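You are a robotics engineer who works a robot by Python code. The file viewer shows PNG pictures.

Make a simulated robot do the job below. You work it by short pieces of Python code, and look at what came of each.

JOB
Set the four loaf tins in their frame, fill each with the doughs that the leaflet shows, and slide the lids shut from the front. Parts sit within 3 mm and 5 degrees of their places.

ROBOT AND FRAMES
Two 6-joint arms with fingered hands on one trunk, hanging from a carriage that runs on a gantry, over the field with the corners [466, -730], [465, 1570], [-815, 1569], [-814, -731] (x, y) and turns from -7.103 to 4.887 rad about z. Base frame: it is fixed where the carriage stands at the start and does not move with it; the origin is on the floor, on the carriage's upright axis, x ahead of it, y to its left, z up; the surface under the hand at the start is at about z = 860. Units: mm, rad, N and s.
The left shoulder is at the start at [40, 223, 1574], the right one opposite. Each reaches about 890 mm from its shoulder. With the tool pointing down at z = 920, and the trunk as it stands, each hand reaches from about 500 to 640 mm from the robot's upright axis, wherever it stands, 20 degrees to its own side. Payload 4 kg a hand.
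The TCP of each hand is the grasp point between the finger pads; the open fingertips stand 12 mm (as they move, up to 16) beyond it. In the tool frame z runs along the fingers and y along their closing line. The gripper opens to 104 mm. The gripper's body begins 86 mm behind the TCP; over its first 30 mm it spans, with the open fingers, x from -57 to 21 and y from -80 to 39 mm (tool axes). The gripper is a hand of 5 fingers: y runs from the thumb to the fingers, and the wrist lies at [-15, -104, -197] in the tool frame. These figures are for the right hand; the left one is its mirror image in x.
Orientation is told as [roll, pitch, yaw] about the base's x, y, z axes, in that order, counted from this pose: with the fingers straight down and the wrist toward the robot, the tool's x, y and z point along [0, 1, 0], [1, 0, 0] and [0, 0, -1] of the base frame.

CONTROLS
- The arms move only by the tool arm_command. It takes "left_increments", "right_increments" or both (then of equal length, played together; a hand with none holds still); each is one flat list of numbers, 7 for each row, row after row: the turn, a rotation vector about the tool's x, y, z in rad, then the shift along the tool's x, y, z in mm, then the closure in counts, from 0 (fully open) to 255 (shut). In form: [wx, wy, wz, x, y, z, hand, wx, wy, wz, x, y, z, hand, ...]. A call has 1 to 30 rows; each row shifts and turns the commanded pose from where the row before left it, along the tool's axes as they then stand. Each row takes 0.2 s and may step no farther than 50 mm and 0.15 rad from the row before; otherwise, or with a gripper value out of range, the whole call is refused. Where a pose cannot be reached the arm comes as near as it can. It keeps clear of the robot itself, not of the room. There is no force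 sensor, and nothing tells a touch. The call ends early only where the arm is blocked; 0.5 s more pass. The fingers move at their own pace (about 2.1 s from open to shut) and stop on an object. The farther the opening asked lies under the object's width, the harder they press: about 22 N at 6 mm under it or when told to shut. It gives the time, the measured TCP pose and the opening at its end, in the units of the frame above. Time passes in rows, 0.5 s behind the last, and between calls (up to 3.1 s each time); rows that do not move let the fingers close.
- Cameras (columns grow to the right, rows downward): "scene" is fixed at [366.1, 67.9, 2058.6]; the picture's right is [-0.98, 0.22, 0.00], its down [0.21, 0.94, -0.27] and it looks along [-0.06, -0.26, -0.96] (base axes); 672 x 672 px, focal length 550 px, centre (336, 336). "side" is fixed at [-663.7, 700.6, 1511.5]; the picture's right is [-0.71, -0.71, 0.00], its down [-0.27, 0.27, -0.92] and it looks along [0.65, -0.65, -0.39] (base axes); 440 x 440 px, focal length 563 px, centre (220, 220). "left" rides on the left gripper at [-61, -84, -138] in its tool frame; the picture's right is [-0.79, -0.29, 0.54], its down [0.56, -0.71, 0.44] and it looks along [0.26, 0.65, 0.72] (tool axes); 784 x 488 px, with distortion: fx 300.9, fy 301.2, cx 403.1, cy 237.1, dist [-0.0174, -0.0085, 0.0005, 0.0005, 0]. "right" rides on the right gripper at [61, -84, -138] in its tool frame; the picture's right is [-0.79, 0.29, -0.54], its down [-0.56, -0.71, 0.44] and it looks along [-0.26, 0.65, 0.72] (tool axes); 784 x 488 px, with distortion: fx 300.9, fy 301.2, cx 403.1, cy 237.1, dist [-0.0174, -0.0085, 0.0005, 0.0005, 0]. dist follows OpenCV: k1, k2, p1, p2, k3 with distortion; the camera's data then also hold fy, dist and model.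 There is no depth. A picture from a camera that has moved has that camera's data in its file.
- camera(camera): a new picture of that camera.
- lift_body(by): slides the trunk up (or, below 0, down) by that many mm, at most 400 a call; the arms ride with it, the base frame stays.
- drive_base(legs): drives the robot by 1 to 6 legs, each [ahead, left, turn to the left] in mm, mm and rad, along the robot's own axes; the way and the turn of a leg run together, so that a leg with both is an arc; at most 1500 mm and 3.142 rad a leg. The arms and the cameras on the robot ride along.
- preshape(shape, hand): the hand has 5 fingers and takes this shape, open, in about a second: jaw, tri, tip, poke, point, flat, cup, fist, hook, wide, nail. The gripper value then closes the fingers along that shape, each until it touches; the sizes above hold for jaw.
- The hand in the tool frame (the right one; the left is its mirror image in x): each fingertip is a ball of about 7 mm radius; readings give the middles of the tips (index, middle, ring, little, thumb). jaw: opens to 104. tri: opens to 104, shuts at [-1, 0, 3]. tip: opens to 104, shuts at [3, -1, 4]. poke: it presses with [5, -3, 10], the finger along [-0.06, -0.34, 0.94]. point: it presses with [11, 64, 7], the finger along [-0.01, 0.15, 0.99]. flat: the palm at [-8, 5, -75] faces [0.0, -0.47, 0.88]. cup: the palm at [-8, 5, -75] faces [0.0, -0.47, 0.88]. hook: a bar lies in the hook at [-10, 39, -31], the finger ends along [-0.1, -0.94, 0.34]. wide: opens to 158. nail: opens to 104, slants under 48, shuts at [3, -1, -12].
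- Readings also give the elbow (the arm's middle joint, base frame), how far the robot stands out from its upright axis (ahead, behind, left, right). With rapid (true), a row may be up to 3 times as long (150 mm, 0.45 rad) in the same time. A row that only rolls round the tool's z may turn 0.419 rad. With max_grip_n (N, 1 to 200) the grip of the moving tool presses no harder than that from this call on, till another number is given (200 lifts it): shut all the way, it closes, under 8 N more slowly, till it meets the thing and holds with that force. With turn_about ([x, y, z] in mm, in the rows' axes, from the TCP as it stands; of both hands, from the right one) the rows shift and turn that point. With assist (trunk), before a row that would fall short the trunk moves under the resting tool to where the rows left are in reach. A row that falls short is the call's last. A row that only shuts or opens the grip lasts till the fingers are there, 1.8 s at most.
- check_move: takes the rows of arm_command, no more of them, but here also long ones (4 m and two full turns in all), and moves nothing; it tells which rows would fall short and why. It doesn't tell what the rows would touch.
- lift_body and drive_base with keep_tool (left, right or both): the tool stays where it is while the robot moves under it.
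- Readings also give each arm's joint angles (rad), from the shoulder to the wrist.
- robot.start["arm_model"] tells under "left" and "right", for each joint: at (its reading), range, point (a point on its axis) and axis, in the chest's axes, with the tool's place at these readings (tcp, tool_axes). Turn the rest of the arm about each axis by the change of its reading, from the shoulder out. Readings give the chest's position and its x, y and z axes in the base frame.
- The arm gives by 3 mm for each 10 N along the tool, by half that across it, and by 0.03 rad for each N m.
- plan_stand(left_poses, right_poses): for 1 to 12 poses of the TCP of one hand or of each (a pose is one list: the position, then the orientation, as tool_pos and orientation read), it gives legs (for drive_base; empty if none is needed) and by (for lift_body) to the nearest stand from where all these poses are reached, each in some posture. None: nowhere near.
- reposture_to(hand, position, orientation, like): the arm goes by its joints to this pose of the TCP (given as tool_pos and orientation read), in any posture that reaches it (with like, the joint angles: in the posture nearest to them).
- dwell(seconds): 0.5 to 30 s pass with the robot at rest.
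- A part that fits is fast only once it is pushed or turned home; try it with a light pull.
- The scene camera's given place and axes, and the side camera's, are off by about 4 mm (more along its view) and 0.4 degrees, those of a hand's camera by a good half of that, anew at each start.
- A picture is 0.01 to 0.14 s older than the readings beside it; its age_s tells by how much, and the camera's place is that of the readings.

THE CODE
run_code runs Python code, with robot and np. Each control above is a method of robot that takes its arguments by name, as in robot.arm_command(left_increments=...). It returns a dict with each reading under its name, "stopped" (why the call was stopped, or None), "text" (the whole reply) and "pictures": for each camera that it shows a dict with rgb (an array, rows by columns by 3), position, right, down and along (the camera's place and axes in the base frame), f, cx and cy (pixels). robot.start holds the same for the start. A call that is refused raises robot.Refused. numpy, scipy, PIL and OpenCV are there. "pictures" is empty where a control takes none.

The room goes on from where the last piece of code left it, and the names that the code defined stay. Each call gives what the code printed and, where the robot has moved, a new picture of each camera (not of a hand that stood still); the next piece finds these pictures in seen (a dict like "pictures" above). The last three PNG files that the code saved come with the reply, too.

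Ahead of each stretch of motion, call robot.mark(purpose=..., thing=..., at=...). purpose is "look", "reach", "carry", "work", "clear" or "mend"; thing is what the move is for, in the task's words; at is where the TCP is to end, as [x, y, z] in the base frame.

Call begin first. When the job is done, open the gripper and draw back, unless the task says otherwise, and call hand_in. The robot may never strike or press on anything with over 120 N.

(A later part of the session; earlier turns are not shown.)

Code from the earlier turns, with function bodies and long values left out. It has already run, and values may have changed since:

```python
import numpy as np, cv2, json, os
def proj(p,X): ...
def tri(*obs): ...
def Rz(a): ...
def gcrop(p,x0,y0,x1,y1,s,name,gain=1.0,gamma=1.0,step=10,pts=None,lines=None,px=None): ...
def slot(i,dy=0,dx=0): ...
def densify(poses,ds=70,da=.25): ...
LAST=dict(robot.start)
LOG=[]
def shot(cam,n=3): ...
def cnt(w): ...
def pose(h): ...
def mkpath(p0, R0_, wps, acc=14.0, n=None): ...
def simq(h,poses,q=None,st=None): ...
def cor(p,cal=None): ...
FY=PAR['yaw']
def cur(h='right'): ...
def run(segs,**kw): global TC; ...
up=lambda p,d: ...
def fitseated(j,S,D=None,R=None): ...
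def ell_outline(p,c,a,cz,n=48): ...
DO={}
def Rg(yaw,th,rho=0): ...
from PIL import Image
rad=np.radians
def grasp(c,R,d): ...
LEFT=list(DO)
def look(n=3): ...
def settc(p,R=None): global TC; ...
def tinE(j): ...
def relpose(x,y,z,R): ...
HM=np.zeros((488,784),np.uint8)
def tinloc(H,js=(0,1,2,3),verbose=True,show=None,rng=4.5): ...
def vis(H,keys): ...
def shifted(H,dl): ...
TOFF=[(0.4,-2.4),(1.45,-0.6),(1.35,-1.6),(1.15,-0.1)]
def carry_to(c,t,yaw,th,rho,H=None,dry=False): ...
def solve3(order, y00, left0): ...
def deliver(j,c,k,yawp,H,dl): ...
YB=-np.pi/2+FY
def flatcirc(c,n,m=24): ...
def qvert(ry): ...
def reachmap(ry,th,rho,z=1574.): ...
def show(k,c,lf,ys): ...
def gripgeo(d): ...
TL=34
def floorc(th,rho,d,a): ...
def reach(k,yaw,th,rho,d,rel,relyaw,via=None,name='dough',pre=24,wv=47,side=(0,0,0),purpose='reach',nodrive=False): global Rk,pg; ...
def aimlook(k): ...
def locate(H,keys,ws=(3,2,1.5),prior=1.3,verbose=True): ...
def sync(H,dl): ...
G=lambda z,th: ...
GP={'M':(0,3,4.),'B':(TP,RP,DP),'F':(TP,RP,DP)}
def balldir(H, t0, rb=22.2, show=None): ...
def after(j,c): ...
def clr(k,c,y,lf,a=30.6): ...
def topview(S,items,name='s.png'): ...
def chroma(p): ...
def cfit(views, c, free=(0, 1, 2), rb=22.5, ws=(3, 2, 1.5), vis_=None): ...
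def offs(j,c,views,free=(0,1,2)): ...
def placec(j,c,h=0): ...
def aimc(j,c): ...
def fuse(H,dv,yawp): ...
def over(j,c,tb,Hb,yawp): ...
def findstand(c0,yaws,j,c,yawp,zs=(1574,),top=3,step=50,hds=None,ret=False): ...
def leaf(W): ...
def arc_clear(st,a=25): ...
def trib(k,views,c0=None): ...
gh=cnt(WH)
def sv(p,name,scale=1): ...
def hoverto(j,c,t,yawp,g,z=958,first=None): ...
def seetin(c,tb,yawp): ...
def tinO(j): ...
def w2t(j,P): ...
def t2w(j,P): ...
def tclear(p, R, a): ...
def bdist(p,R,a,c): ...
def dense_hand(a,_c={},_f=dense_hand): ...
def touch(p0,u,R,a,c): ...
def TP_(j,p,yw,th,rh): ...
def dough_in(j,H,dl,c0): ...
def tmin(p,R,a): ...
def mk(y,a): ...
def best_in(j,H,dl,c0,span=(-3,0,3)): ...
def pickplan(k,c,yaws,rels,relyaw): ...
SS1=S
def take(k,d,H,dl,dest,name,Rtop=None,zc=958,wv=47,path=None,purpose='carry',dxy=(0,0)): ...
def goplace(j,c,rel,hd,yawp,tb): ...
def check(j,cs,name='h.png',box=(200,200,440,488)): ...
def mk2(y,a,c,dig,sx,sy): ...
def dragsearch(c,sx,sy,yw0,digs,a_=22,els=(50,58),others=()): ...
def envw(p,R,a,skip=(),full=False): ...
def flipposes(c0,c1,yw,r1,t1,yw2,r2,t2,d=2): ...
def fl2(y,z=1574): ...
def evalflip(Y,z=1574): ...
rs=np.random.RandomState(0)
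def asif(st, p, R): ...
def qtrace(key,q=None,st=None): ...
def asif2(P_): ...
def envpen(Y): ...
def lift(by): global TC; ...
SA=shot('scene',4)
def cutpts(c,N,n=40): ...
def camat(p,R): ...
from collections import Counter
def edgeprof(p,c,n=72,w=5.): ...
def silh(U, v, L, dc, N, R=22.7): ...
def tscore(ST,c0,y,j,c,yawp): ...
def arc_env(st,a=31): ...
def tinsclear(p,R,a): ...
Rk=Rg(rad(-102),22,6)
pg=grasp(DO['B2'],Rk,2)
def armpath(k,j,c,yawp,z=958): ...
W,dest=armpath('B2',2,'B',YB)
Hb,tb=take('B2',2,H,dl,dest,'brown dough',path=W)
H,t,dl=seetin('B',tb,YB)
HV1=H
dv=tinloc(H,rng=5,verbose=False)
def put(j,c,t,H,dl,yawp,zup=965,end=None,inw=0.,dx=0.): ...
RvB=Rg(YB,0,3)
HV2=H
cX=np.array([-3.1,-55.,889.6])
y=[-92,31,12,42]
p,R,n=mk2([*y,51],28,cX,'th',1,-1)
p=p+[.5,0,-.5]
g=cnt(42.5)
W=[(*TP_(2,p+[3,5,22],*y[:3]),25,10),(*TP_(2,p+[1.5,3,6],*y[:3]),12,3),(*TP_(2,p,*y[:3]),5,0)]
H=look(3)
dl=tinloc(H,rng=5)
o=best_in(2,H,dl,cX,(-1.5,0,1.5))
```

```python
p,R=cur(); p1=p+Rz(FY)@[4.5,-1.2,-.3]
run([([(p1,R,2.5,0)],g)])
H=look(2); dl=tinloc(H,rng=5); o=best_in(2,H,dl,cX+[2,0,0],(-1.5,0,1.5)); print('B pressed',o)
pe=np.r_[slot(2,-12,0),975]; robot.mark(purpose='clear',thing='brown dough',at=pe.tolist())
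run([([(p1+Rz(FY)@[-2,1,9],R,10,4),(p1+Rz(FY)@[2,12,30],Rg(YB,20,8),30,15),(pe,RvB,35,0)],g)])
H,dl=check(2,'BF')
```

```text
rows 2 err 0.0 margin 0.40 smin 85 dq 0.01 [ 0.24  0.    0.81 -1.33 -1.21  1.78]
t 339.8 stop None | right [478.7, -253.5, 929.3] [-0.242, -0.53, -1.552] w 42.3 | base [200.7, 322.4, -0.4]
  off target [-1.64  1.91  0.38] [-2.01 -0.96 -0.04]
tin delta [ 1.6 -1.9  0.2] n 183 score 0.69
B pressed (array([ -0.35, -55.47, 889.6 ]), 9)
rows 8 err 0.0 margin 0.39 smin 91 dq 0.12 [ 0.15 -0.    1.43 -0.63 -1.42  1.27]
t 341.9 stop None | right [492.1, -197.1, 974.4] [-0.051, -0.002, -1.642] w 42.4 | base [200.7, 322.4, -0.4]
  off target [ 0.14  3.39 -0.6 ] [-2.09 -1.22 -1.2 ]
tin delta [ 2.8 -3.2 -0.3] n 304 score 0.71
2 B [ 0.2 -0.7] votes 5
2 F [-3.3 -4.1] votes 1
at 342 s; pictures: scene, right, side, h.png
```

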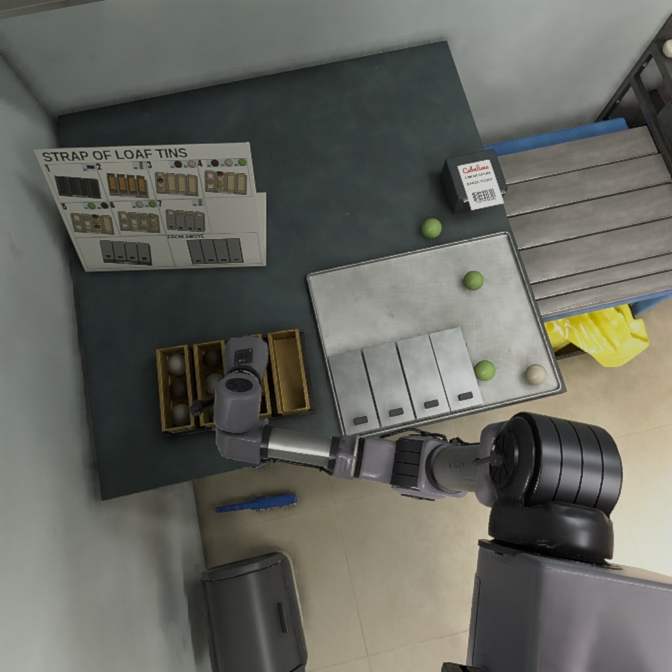

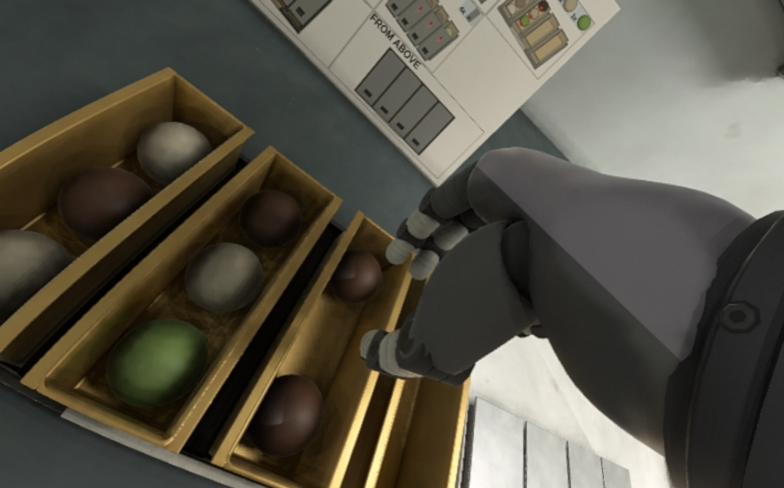

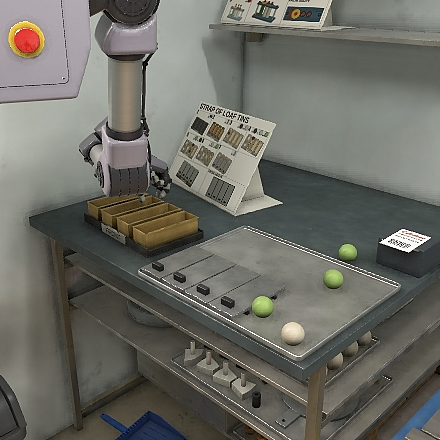

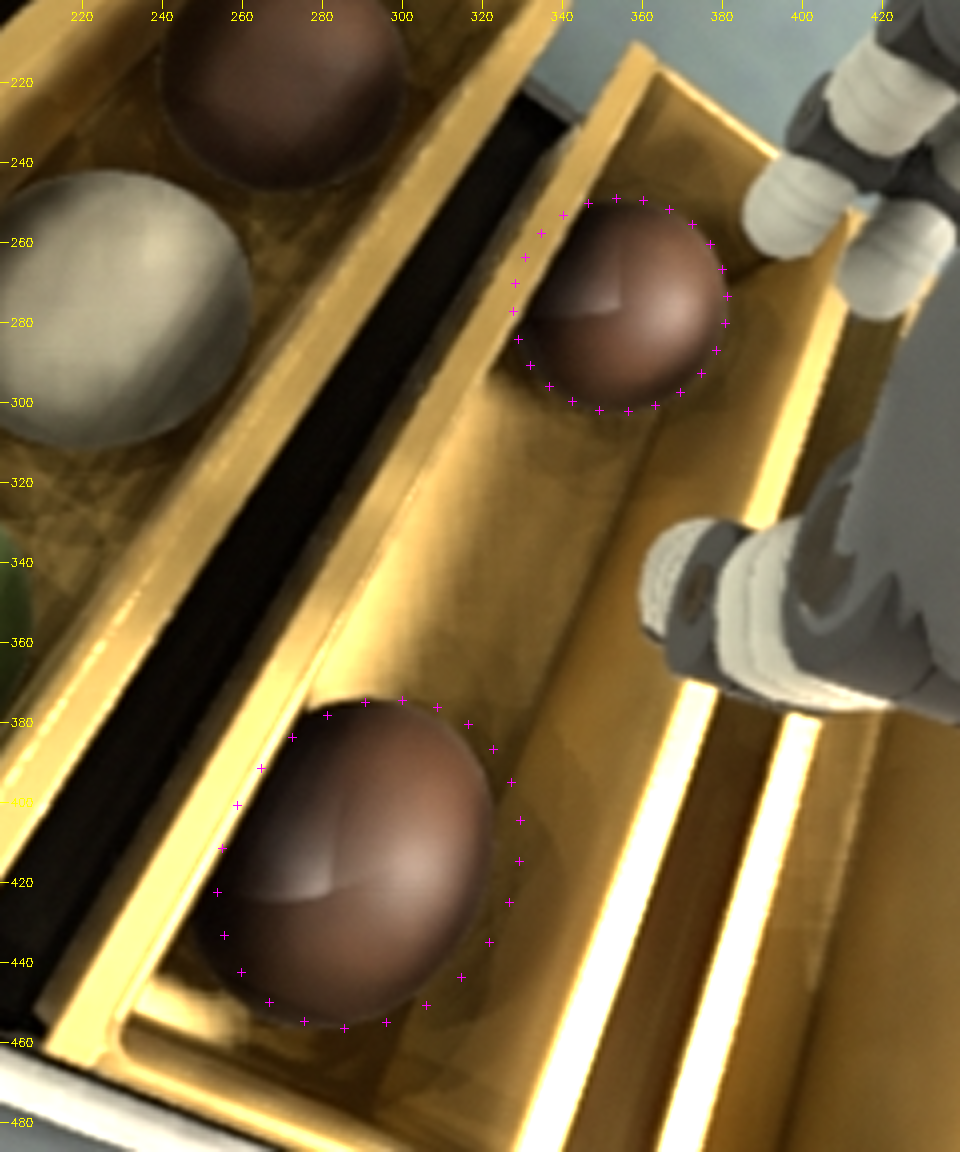

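```python
R=Rg(-np.pi/2,0,3); pM=np.array([0,0,894.5])-R@gripgeo(4)[1]
for a_ in (24,28.3,29.3):
    print(a_,[(c,bdist(pM,R,a_,np.array([0,yy,889.6]))[:2]) for c,yy in (('B',-56),('F',56),('Fnow',53.3))])
def reach2(k,yaw,c,name,via=None):
    global Rk,pg
    th,rho,d=GP[c]; Rk=Rg(rad(yaw),th,rho); pg=grasp(DO[k],Rk,d); robot.mark(purpose='reach',thing=name,at=pg.tolist())
    W=(via or [])+[(pg-80*Rk[:,2],Rk,45,40),(pg-24*Rk[:,2],Rk,25,0)]
    m=min(min(envw(p,R,31,(k,)),tinsclear(p,R,31)) for p,R in mkpath(*cur(),W)); print(m); assert m[0]>10
    run([(W,cnt(47))]); return aimlook(k)
H,dl=reach2('G0',-120,'M','green dough')
```

```text
24 [('B', (2.54, 'mid0.8')), ('F', (1.39, 'th0.5')), ('Fnow', (-0.9, 'th0.4'))]
28.3 [('B', (0.16, 'mid0.6')), ('F', (-1.74, 'th0.2')), ('Fnow', (-4.16, 'th0.2'))]
29.3 [('B', (-0.48, 'mid0.5')), ('F', (-2.57, 'th0.2')), ('Fnow', (-5.02, 'th0.1'))]
(26.7, 'box', 'mid1.8')
rows 16 err 0.0 margin 0.35 smin 56 dq 0.16 [-0.5   0.88  1.05  0.3  -0.78  1.79]
t 345.4 stop None | right [16.5, -447.0, 909.8] [-0.049, 0.004, -2.093] w 45.7 | base [200.7, 322.4, -0.4]
  off target [-3.    3.02 -0.19] [ 1.79 -4.91  1.39]
delta [-0.18 -0.56  0.06] r [22.75] reading-picture [-1.03  0.72 -0.21]
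at 345 s; pictures: scene, right, side, h.png
```

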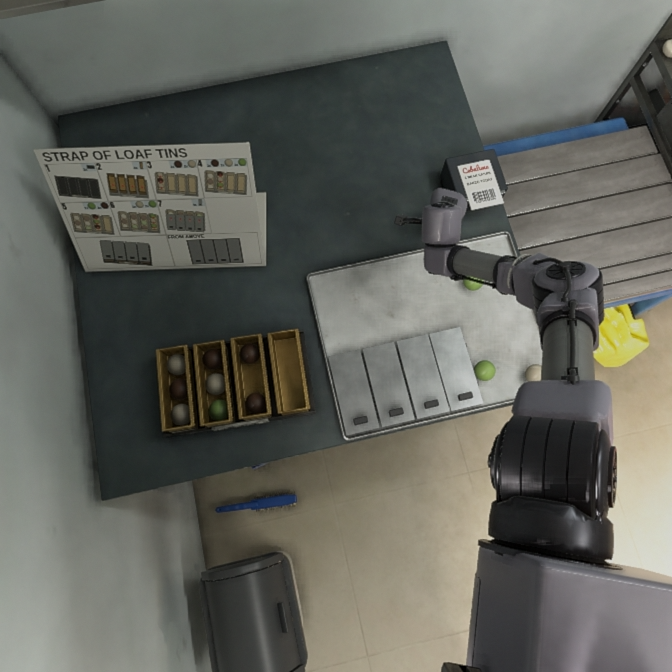

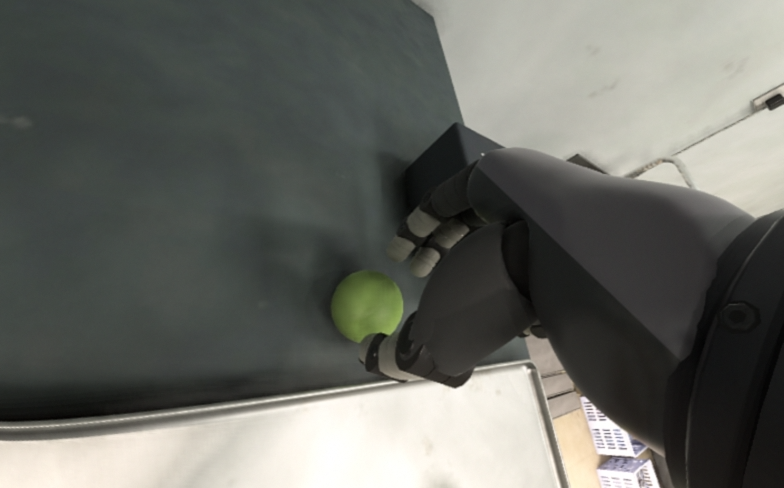

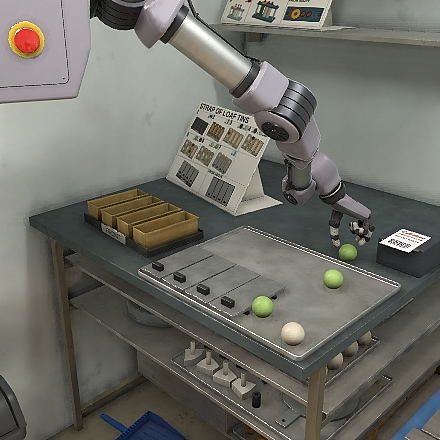

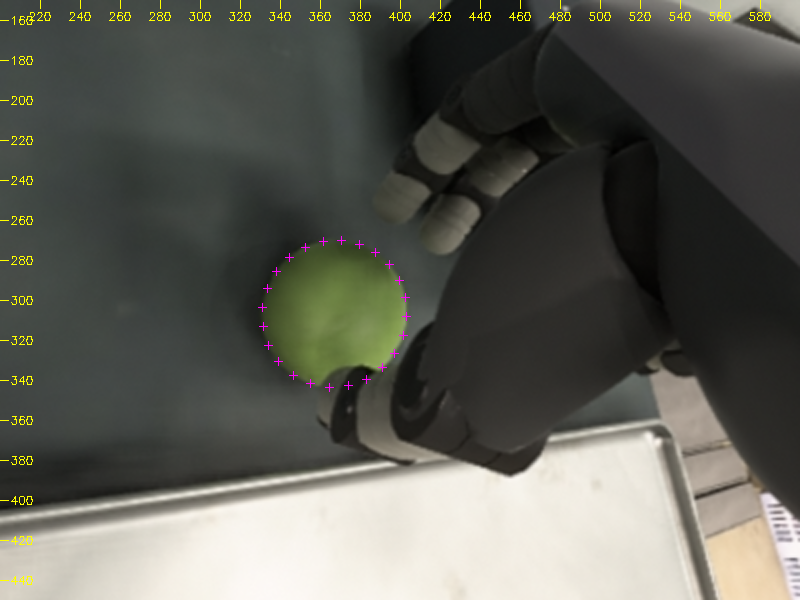

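```python
SS2=shot('scene',6)
W,dest=armpath('G0',2,'M',YB)
Hb,tb=take('G0',4,H,dl,dest,'green dough',path=W)
H,t,dl=seetin('M',tb,YB); print(t)
for c,y0 in (('B',-56),('F',53.5)): print(2,c,best_in(2,SS2,np.zeros(3),np.array([0,y0,889.6]),(-1.5,0,1.5)))
```

```text
path clear (24.9, 'tins', 'idx0.0')
rows 5 err 0.0 margin 0.68 smin 68 dq 0.07 [-0.38  0.81  0.9   0.24 -0.73  1.71]
t 347.5 stop None | right [19.4, -448.3, 885.7] [-0.052, -0.002, -2.098] w 36.1 | base [200.7, 322.4, -0.4]
  off target [ 0.99  1.09 -0.32] [-1.91  0.69 -3.6 ]
[[7.9, 25.0, 3.5], [-10.2, 24.8, 3.8], [-26.7, -7.3, -59.0], [-42.1, -8.5, -65.0], [0.1, -26.6, 3.1]] 36.1
ball in tool [-0.94  0.25  7.71] r 22.01 n 47 med 0.47
   -> [-0.81  0.07  7.4 ]
rows 17 err 0.0 margin 0.34 smin 55 dq 0.16 [ 0.15 -0.03  1.4  -0.66 -1.4   1.29]
t 351.3 stop None | right [497.4, -189.2, 963.6] [-0.057, 0.0, -1.647] w 32.7 | base [200.7, 322.4, -0.4]
  off target [ 2.13  0.37 -1.85] [ 0.34  4.63 -6.2 ]
[[7.5, 24.5, 3.7], [-10.3, 24.1, 4.3], [-26.1, -6.8, -54.9], [-41.7, -10.4, -62.2], [0.1, -23.9, 3.8]] 32.7
ball in tool [2.29 1.46 8.38] r 21.08 n 34 med 1.34
   -> [2.48 1.18 7.91]
ball in tool [-0.61  0.33  7.81] r 22.98 n 21 med 0.86
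   -> [-0.9   0.73  8.5 ]
tin delta [ 1.3 -2.7  0.2] n 275 score 0.78
reading-picture [ 0.2  -0.08  0.66] used [ 1.52 -2.27  0.66]
Traceback (most recent call last):
  File "code215", line 4, in <module>
    H,t,dl=seetin('M',tb,YB); print(t)
           ~~~~~~^^^^^^^^^^^
  File "code147", line 9, in seetin
    assert np.linalg.norm(t-tb)<2.5 and abs(dv).max()<4.8
           ^^^^^^^^^^^^^^^^^^^^^^^^^^^^^^^^^^^^^^^^^^^^^^
AssertionError
at 351 s; pictures: scene, right, side, h.png, t.png
```

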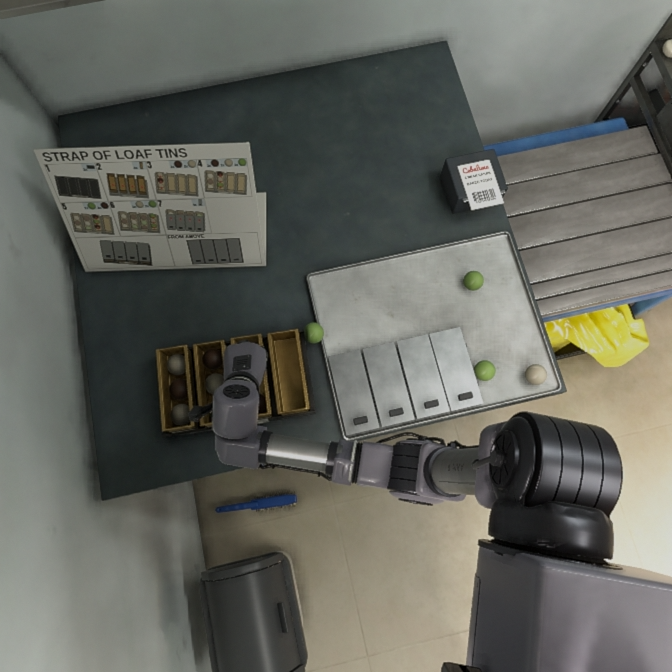

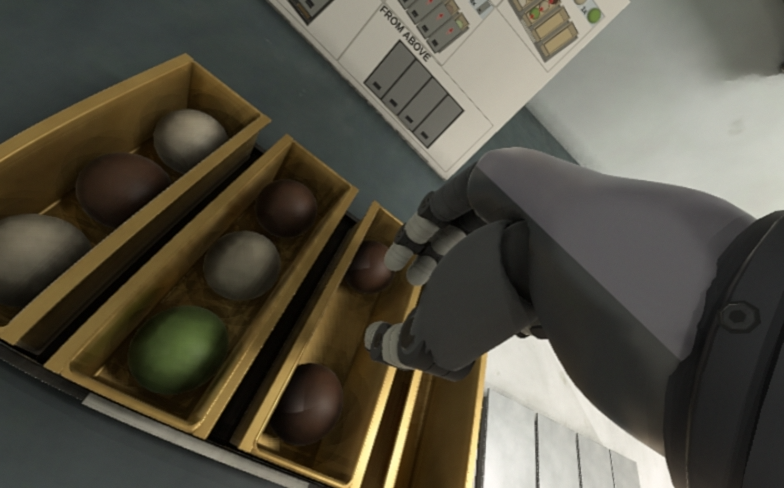

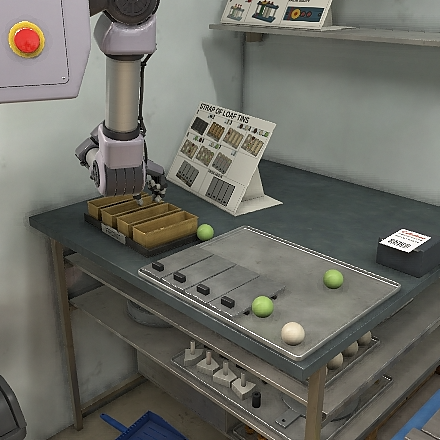

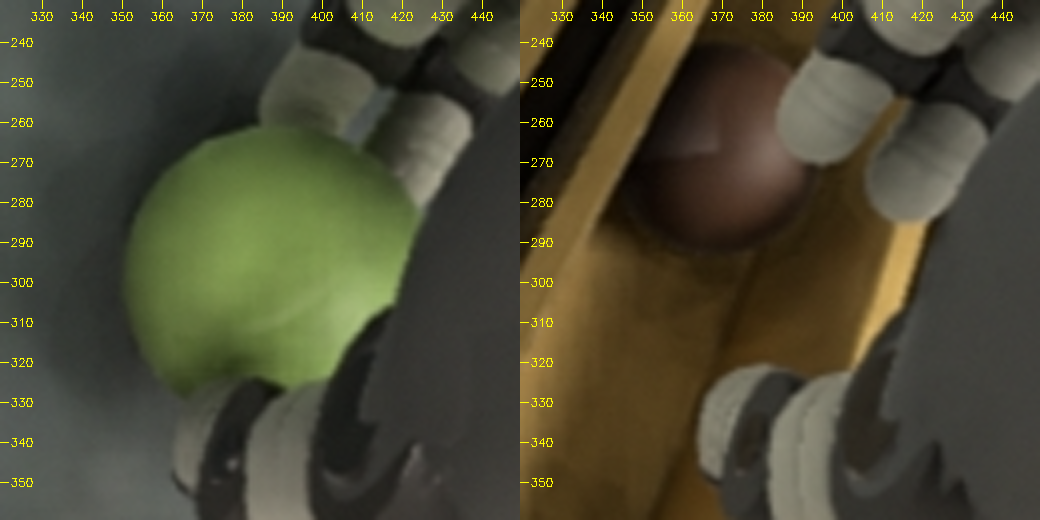

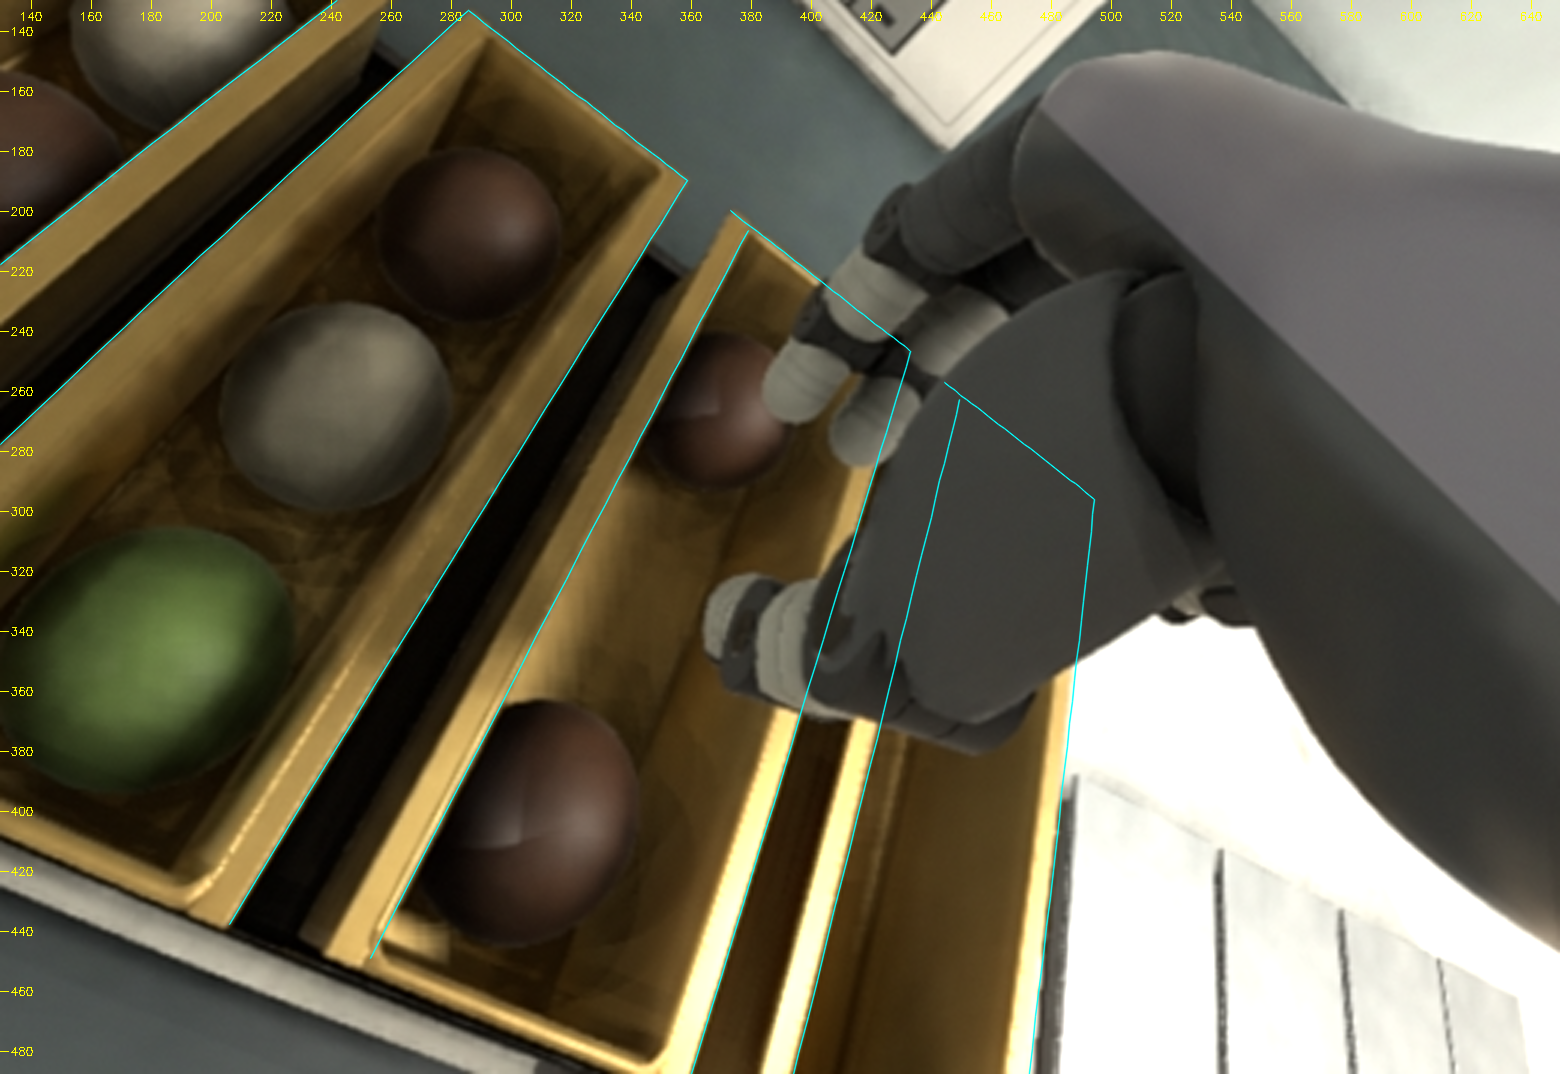

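```python
LEFT.append('G0'); S=shot('scene',8); D=shot('side',8)
X,e=tri((cor(S),314,332.5),(cor(D),205,232.5)); print(X,e); DO['G0']=X; o=trib('G0',[S,D]); print(o); DO['G0']=o[0]; cb=o[0]; ims=[]
for p_ in (S,D):
    u,v=proj(cor(p_),cb)[0].round().astype(int); ims.append(gcrop(cor(p_),u-36,v-36,u+36,v+36,10,None,gain=1.3,step=12,pts=ell_outline(p_,cb,22.7,22.7,16)[0]))
Image.fromarray(np.hstack(ims)).save('a.png')
d_=np.abs(np.array(S['rgb'],float)-np.array(SS2['rgb'],float)).sum(2); Image.fromarray(np.hstack([np.clip(d_[260:450,250:400]*3,0,255).astype(np.uint8)[...,None].repeat(3,2),np.array(S['rgb'])[260:450,250:400].astype(np.uint8)])).resize((1500,950),Image.BICUBIC).save('b.png')
for l in LOG[-3:]: print(l['clock'],l.get('right_fingertips'),l.get('right_gripper_width'))
```

```text
[ 341.88 -258.2   891.17] [0.3, 0.3]
(array([ 342.95, -258.35,  891.71]), [0.3, 0.3])
345.4 [[8.0, 29.9, 4.5], [-10.2, 31.0, 3.9], [-25.8, -6.6, -56.1], [-43.0, -8.6, -61.3], [0.3, -31.6, 2.5]] 45.7
347.5 [[7.9, 25.0, 3.5], [-10.2, 24.8, 3.8], [-26.7, -7.3, -59.0], [-42.1, -8.5, -65.0], [0.1, -26.6, 3.1]] 36.1
351.3 [[7.5, 24.5, 3.7], [-10.3, 24.1, 4.3], [-26.1, -6.8, -54.9], [-41.7, -10.4, -62.2], [0.1, -23.9, 3.8]] 32.7
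at 351 s; pictures: a.png, b.png
```

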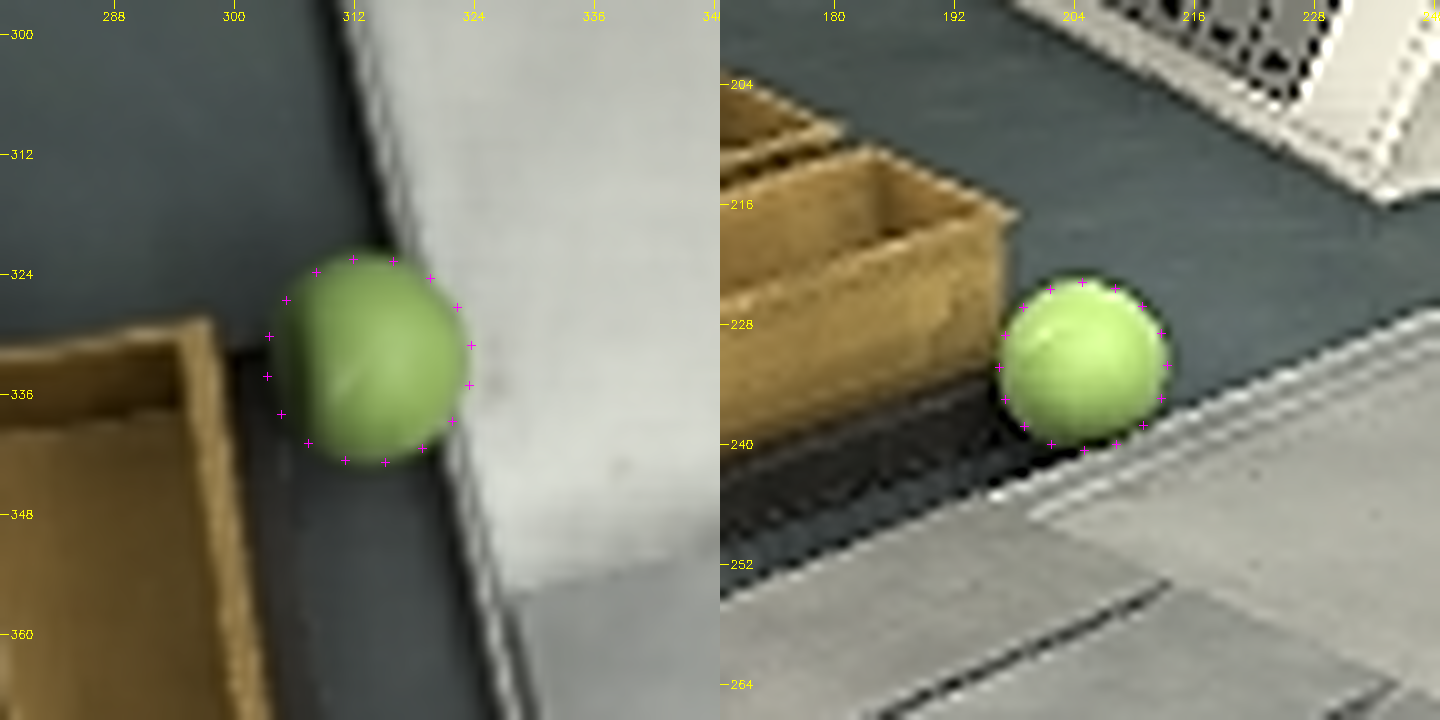

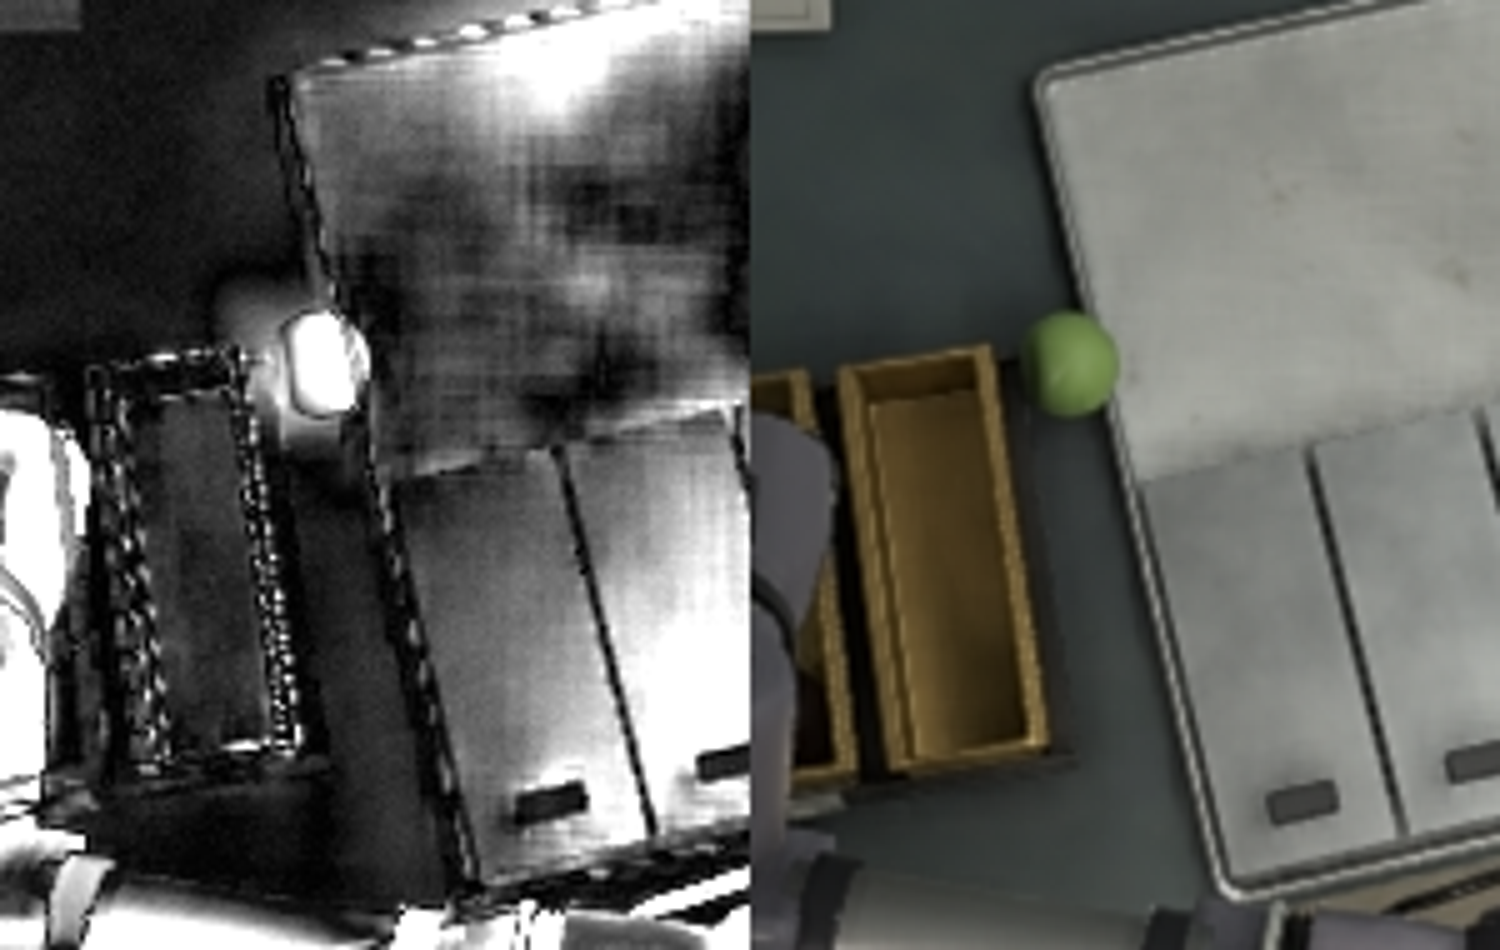

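```python
for j in range(4):
    try: print(j,fitseated(j,SS2),fitseated(j,S))
    except Exception as e: print(j,e)
out=[]; cc=Counter()
for i in range(5000):
    yw,th_,rh=rs.uniform([-130,25,-10],[-60,56,45]); off=rs.uniform([-130,-70,0],[-45,60,40]); R=Rg(rad(yw),th_,rh); p=cb+off
    q=camat(p,R); v=q['position']-cb; el=np.degrees(np.arcsin(v[2]/np.linalg.norm(v))); az=np.degrees(np.arctan2(v[1],v[0]))%360
    if el>13 or not 85<az<125: cc['dir']+=1; continue
    uv=proj(q,ell_outline(q,cb,25,25,12)[0]).round().astype(int)
    if (uv<3).any() or (uv[:,0]>780).any() or (uv[:,1]>484).any() or (HM[uv[:,1],uv[:,0]]>0).any(): cc['occ']+=1; continue
    cl=min(envw(p,R,31),tinsclear(p,R,31))
    if cl[0]<15: cc['env']+=1; continue
    e=simq('right',densify([cur(),(np.array([330,-240,965.]),Rg(YB,15,3)),(p,R)],40,.15))
    if e[0]>1: cc['ik']+=1; continue
    out.append((round(el),round(az),round(np.linalg.norm(v)),np.round([yw,th_,rh]).tolist(),off.round().tolist(),cl,np.round(e[1:4],2).tolist(),e[4].round(2)))
    if len(out)>50: break
print(cc)
for o in sorted(out,key=lambda o:o[0]-.2*min(o[6][1],60)-.2*min(o[5][0],25))[:8]: print(o)
```

```text
n 15 rms 0.29 med 0.2
{'x': (652.7, 0.3), 'y': (-202.1, 0.4), 'rz': (-0.0728, 0.0063)}
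 slot 0 [  0.47  -2.35 925.49] -0.16001696405337656
n 15 rms 0.3 med 0.21
{'x': (652.7, 0.3), 'y': (-202.1, 0.4), 'rz': (-0.0735, 0.0062)}
 slot 0 [  0.5   -2.33 925.49] -0.1987847531712756
0 {'x': np.float64(652.7101096355075), 'y': np.float64(-202.0895252537464), 'z': np.float64(925.4868840969274), 'rz': np.float64(-0.07279282288177684)} {'x': np.float64(652.745495817999), 'y': np.float64(-202.06921564538038), 'z': np.float64(925.4868840969274), 'rz': np.float64(-0.073469448445603)}
n 15 rms 0.26 med 0.12
{'x': (574.3, 0.3), 'y': (-195.0, 0.4), 'rz': (-0.0711, 0.0062)}
 slot 1 [  1.77  -0.72 925.49] -0.060522151779703236
n 13 rms 0.24 med 0.09
{'x': (574.3, 0.3), 'y': (-194.6, 0.4), 'rz': (-0.068, 0.0068)}
 slot 1 [  1.75  -0.38 925.49] 0.1169211233298615
1 {'x': np.float64(574.3198535126759), 'y': np.float64(-194.95253956784313), 'z': np.float64(925.4868840969274), 'rz': np.float64(-0.07105631081894757)} {'x': np.float64(574.3192782704848), 'y': np.float64(-194.61782998647516), 'z': np.float64(925.4868840969274), 'rz': np.float64(-0.06795934143276357)}
n 15 rms 0.27 med 0.21
{'x': (494.5, 0.3), 'y': (-186.7, 0.4), 'rz': (-0.0729, 0.0063)}
 slot 2 [  1.6    1.98 925.49] -0.16468982362075985
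n 12 rms 0.5 med 0.27
{'x': (494.0, 0.4), 'y': (-186.6, 0.4), 'rz': (-0.0758, 0.0085)}
 slot 2 [  1.03   2.02 925.49] -0.33389708803344464
2 {'x': np.float64(494.53116827965545), 'y': np.float64(-186.65864771378642), 'z': np.float64(925.4868840969274), 'rz': np.float64(-0.072874379666711)} {'x': np.float64(493.9704546373817), 'y': np.float64(-186.57674241620882), 'z': np.float64(925.4868840969274), 'rz': np.float64(-0.07582760354900497)}
n 15 rms 0.4 med 0.19
{'x': (414.1, 0.3), 'y': (-182.8, 0.4), 'rz': (-0.0667, 0.0065)}
 slot 3 [  1.1    0.19 925.49] 0.18981731420212528
n 15 rms 0.37 med 0.19
{'x': (414.5, 0.3), 'y': (-182.5, 0.4), 'rz': (-0.0681, 0.0065)}
 slot 3 [  1.5    0.56 925.49] 0.10671674819328807
3 {'x': np.float64(414.10523595413105), 'y': np.float64(-182.8078892965391), 'z': np.float64(925.4868840969274), 'rz': np.float64(-0.06668706288988033)} {'x': np.float64(414.5318507157645), 'y': np.float64(-182.47273899685067), 'z': np.float64(925.4868840969274), 'rz': np.float64(-0.06813744137700542)}
Counter({'dir': 2774, 'env': 591, 'occ': 168})
(6, 89, 213, [-91.0, 42.0, 42.0], [-76.0, 58.0, 28.0], (16.2, 'lid', 'th0.0'), [0.37, 109.9, 0.15], array([-0.31,  0.06,  1.17, -1.57, -1.27,  1.53]))
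(9, 91, 169, [-102.0, 40.0, 42.0], [-111.0, 32.0, 30.0], (18.3, 'tins', 'cam0.0'), [0.37, 112.52, 0.11], array([-0.26,  0.11,  1.15, -1.37, -1.39,  1.48]))
(10, 116, 186, [-78.0, 46.0, 26.0], [-116.0, -4.0, 27.0], (21.8, 'lid', 'cam0.0'), [0.37, 98.2, 0.17], array([-0.49,  0.31,  1.19, -1.67, -1.02,  2.07]))
(9, 121, 189, [-75.0, 46.0, 29.0], [-124.0, -11.0, 26.0], (16.6, 'lid', 'cam0.0'), [0.37, 95.94, 0.18], array([-0.51,  0.34,  1.17, -1.71, -1.  ,  2.07]))
(10, 114, 185, [-63.0, 48.0, 27.0], [-64.0, -6.0, 34.0], (21.5, 'lid', 'cam0.0'), [0.37, 91.25, 0.19], array([-0.47,  0.37,  1.17, -1.93, -0.89,  2.22]))
(9, 95, 179, [-90.0, 45.0, 34.0], [-87.0, 20.0, 29.0], (16.0, 'lid', 'cam0.0'), [0.37, 106.33, 0.14], array([-0.33,  0.15,  1.16, -1.56, -1.2 ,  1.73]))
(9, 117, 164, [-73.0, 43.0, 43.0], [-99.0, -26.0, 36.0], (15.1, 'lid', 'cam0.0'), [0.37, 95.78, 0.14], array([-0.43,  0.33,  1.19, -1.63, -0.97,  1.7 ]))
(11, 124, 205, [-62.0, 36.0, 39.0], [-119.0, -6.0, 31.0], (26.9, 'lid', 'cam0.0'), [0.37, 90.03, 0.15], array([-0.57,  0.38,  1.3 , -1.62, -0.85,  1.79]))
at 351 s; pictures: none, as the robot has not moved
```

```python
print(TOFF); TOFF0=list(TOFF); 
for nm_,p_ in (('SS1',SS1),('SA',SA)):
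    P=fitseated(2,p_)
TOFF[1]=(1.6,-.6); TOFF[2]=(1.5,1.9); TOFF[3]=(1.4,.4)
H=look(6); dl=tinloc(H,rng=5)
for j in range(3): print(j,Rz(-FY)@tinloc(H,js=(j,),rng=4.5,verbose=False))
for c,y0 in (('B',-59.5),('F',50)): print(2,c,best_in(2,H,dl,np.array([0,y0,889.6]),(-1.5,0,1.5)),best_in(2,SS2,np.zeros(3),np.array([0,y0,889.6]),(-1.5,0,1.5)))
E=tinE(2); gcrop(cor(H),230,180,460,488,5,'h.png',lines=[(a-dl,b-dl) for k,(a,b) in E.items() if k[:2] in('fo','fi','eo','ei')],pts=np.vstack([ell_outline(H,placec(2,c)+[0,0,.6]-dl,22.7,22.6,24)[0] for c in 'BF']),step=20,gain=1.8)
topview(SS2,[(1,'B'),(1,'M'),(1,'F'),(2,'B'),(2,'F')])
```

```text
[(0.4, -2.4), (1.45, -0.6), (1.35, -1.6), (1.15, -0.1)]
n 15 rms 0.27 med 0.24
{'x': (494.0, 0.3), 'y': (-190.4, 0.4), 'rz': (-0.0729, 0.0067)}
 slot 2 [  1.36  -1.75 925.49] -0.16754804226452147
n 15 rms 0.35 med 0.2
{'x': (494.1, 0.3), 'y': (-190.4, 0.4), 'rz': (-0.0758, 0.0065)}
 slot 2 [  1.48  -1.8  925.49] -0.33180761543782533
tin delta [ 1.4 -2.7  0.1] n 286 score 0.73
0 [ 0.93 -1.84  1.1 ]
1 [ 1.69 -2.59  0.1 ]
2 [1.86 0.63 0.2 ]
2 B (array([  0.12, -59.76, 889.6 ]), 5) (array([ -0.64, -58.29, 889.6 ]), 9)
2 F (array([  0.4 ,  50.19, 889.6 ]), 8) (array([  0.29,  52.31, 889.6 ]), 9)
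at 351 s; pictures: h.png, s.png
```

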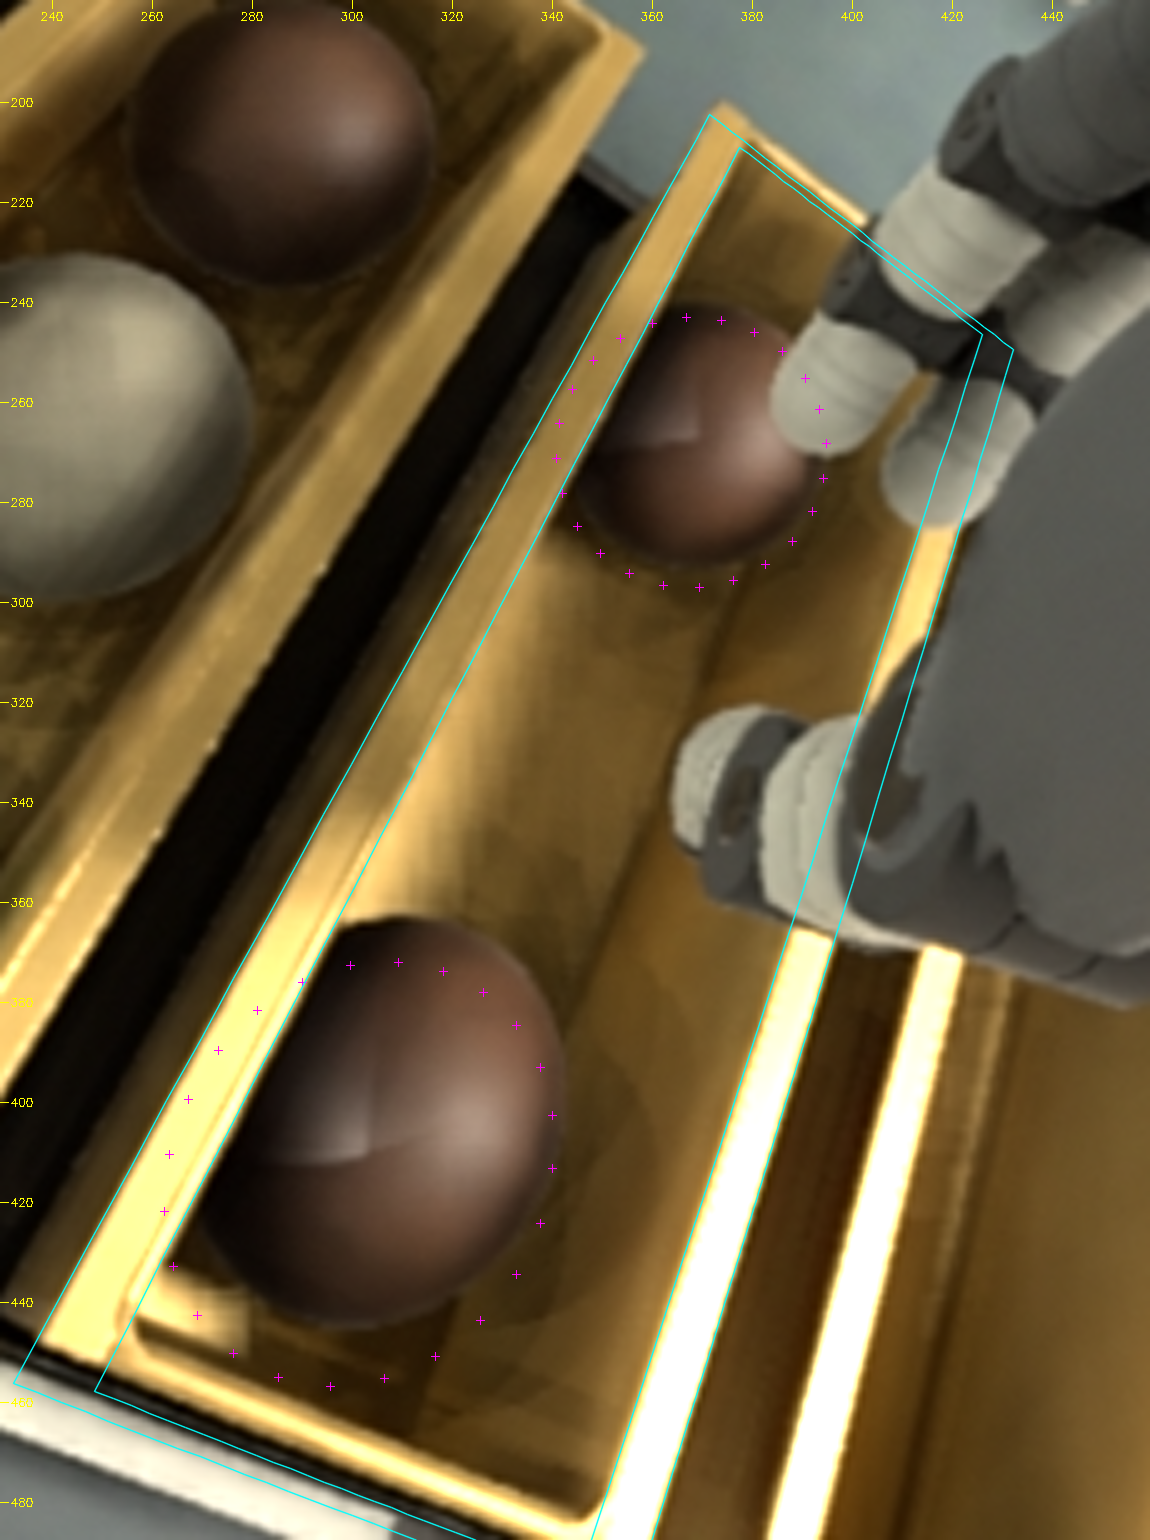

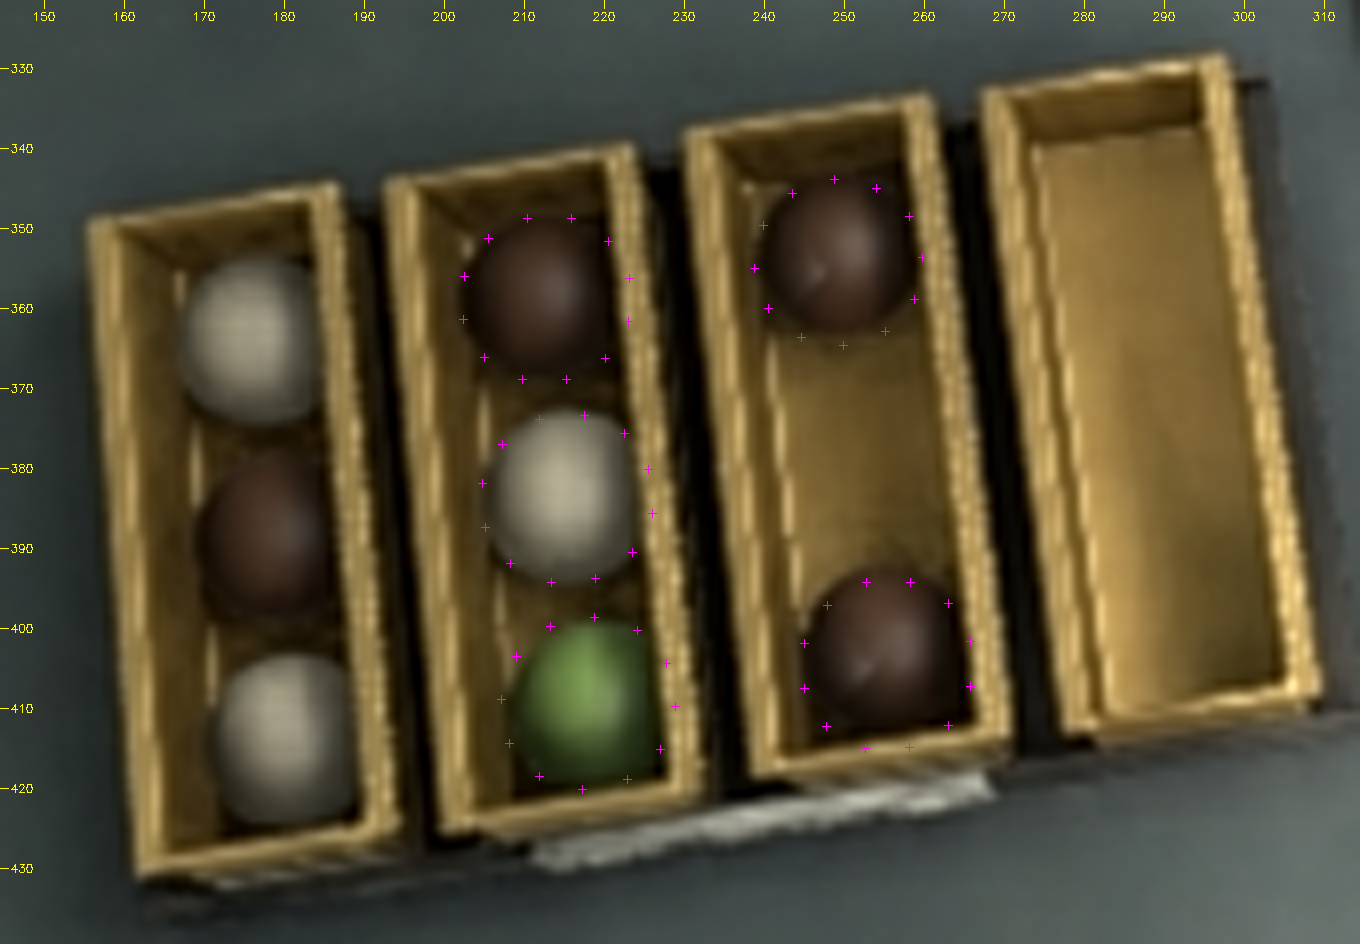

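```python
TOFF[:]=TOFF0; TOFF[2]=(1.35,-1.5)
Rl=Rg(rad(-80),46,26); pl=cb+[-112,-4,27]
W=[(np.array([330,-240,968.]),Rg(YB,18,6),45,60),(pl+[10,0,18],Rg(rad(-82),42,23),40,12),(pl,Rl,20,0)]
print([min(envw(p,R,31),tinsclear(p,R,31))[0] for p,R in mkpath(*cur(),W)])
robot.mark(purpose='look',thing='fallen green dough',at=pl.tolist())
run([(W,cnt(47))],max_grip_n=200); HL=look(4); dl=locate(HL,['G0'])
u,v=proj(cor(HL),cb)[0].astype(int); gcrop(cor(HL),u-65,v-65,u+65,v+65,7,'h.png',gain=1.4,step=20,pts=np.vstack([cutpts(cb-dl,np.array([.01,0,-1.]),16),ell_outline(HL,cb-dl,22.7,22.7,24)[0]]))
```

```text
[25.1, 24.0, 22.4, 20.6, 37.0, 46.1, 50.7, 49.2, 45.1, 39.0, 29.8, 20.8]
rows 12 err 0.0 margin 0.38 smin 99 dq 0.14 [-0.46  0.29  1.18 -1.65 -1.05  2.03]
t 354.1 stop None | right [231.8, -261.3, 917.8] [-0.611, -0.705, -0.972] w 45.3 | base [200.7, 322.4, -0.4]
  off target [ 0.85  1.05 -0.91] [-1.13 -1.83 -1.13]
delta [ 1.52  0.01 -0.07] r [22.88] reading-picture [ 1.88 -1.34  1.17]
at 354 s; pictures: scene, right, side, h.png
```

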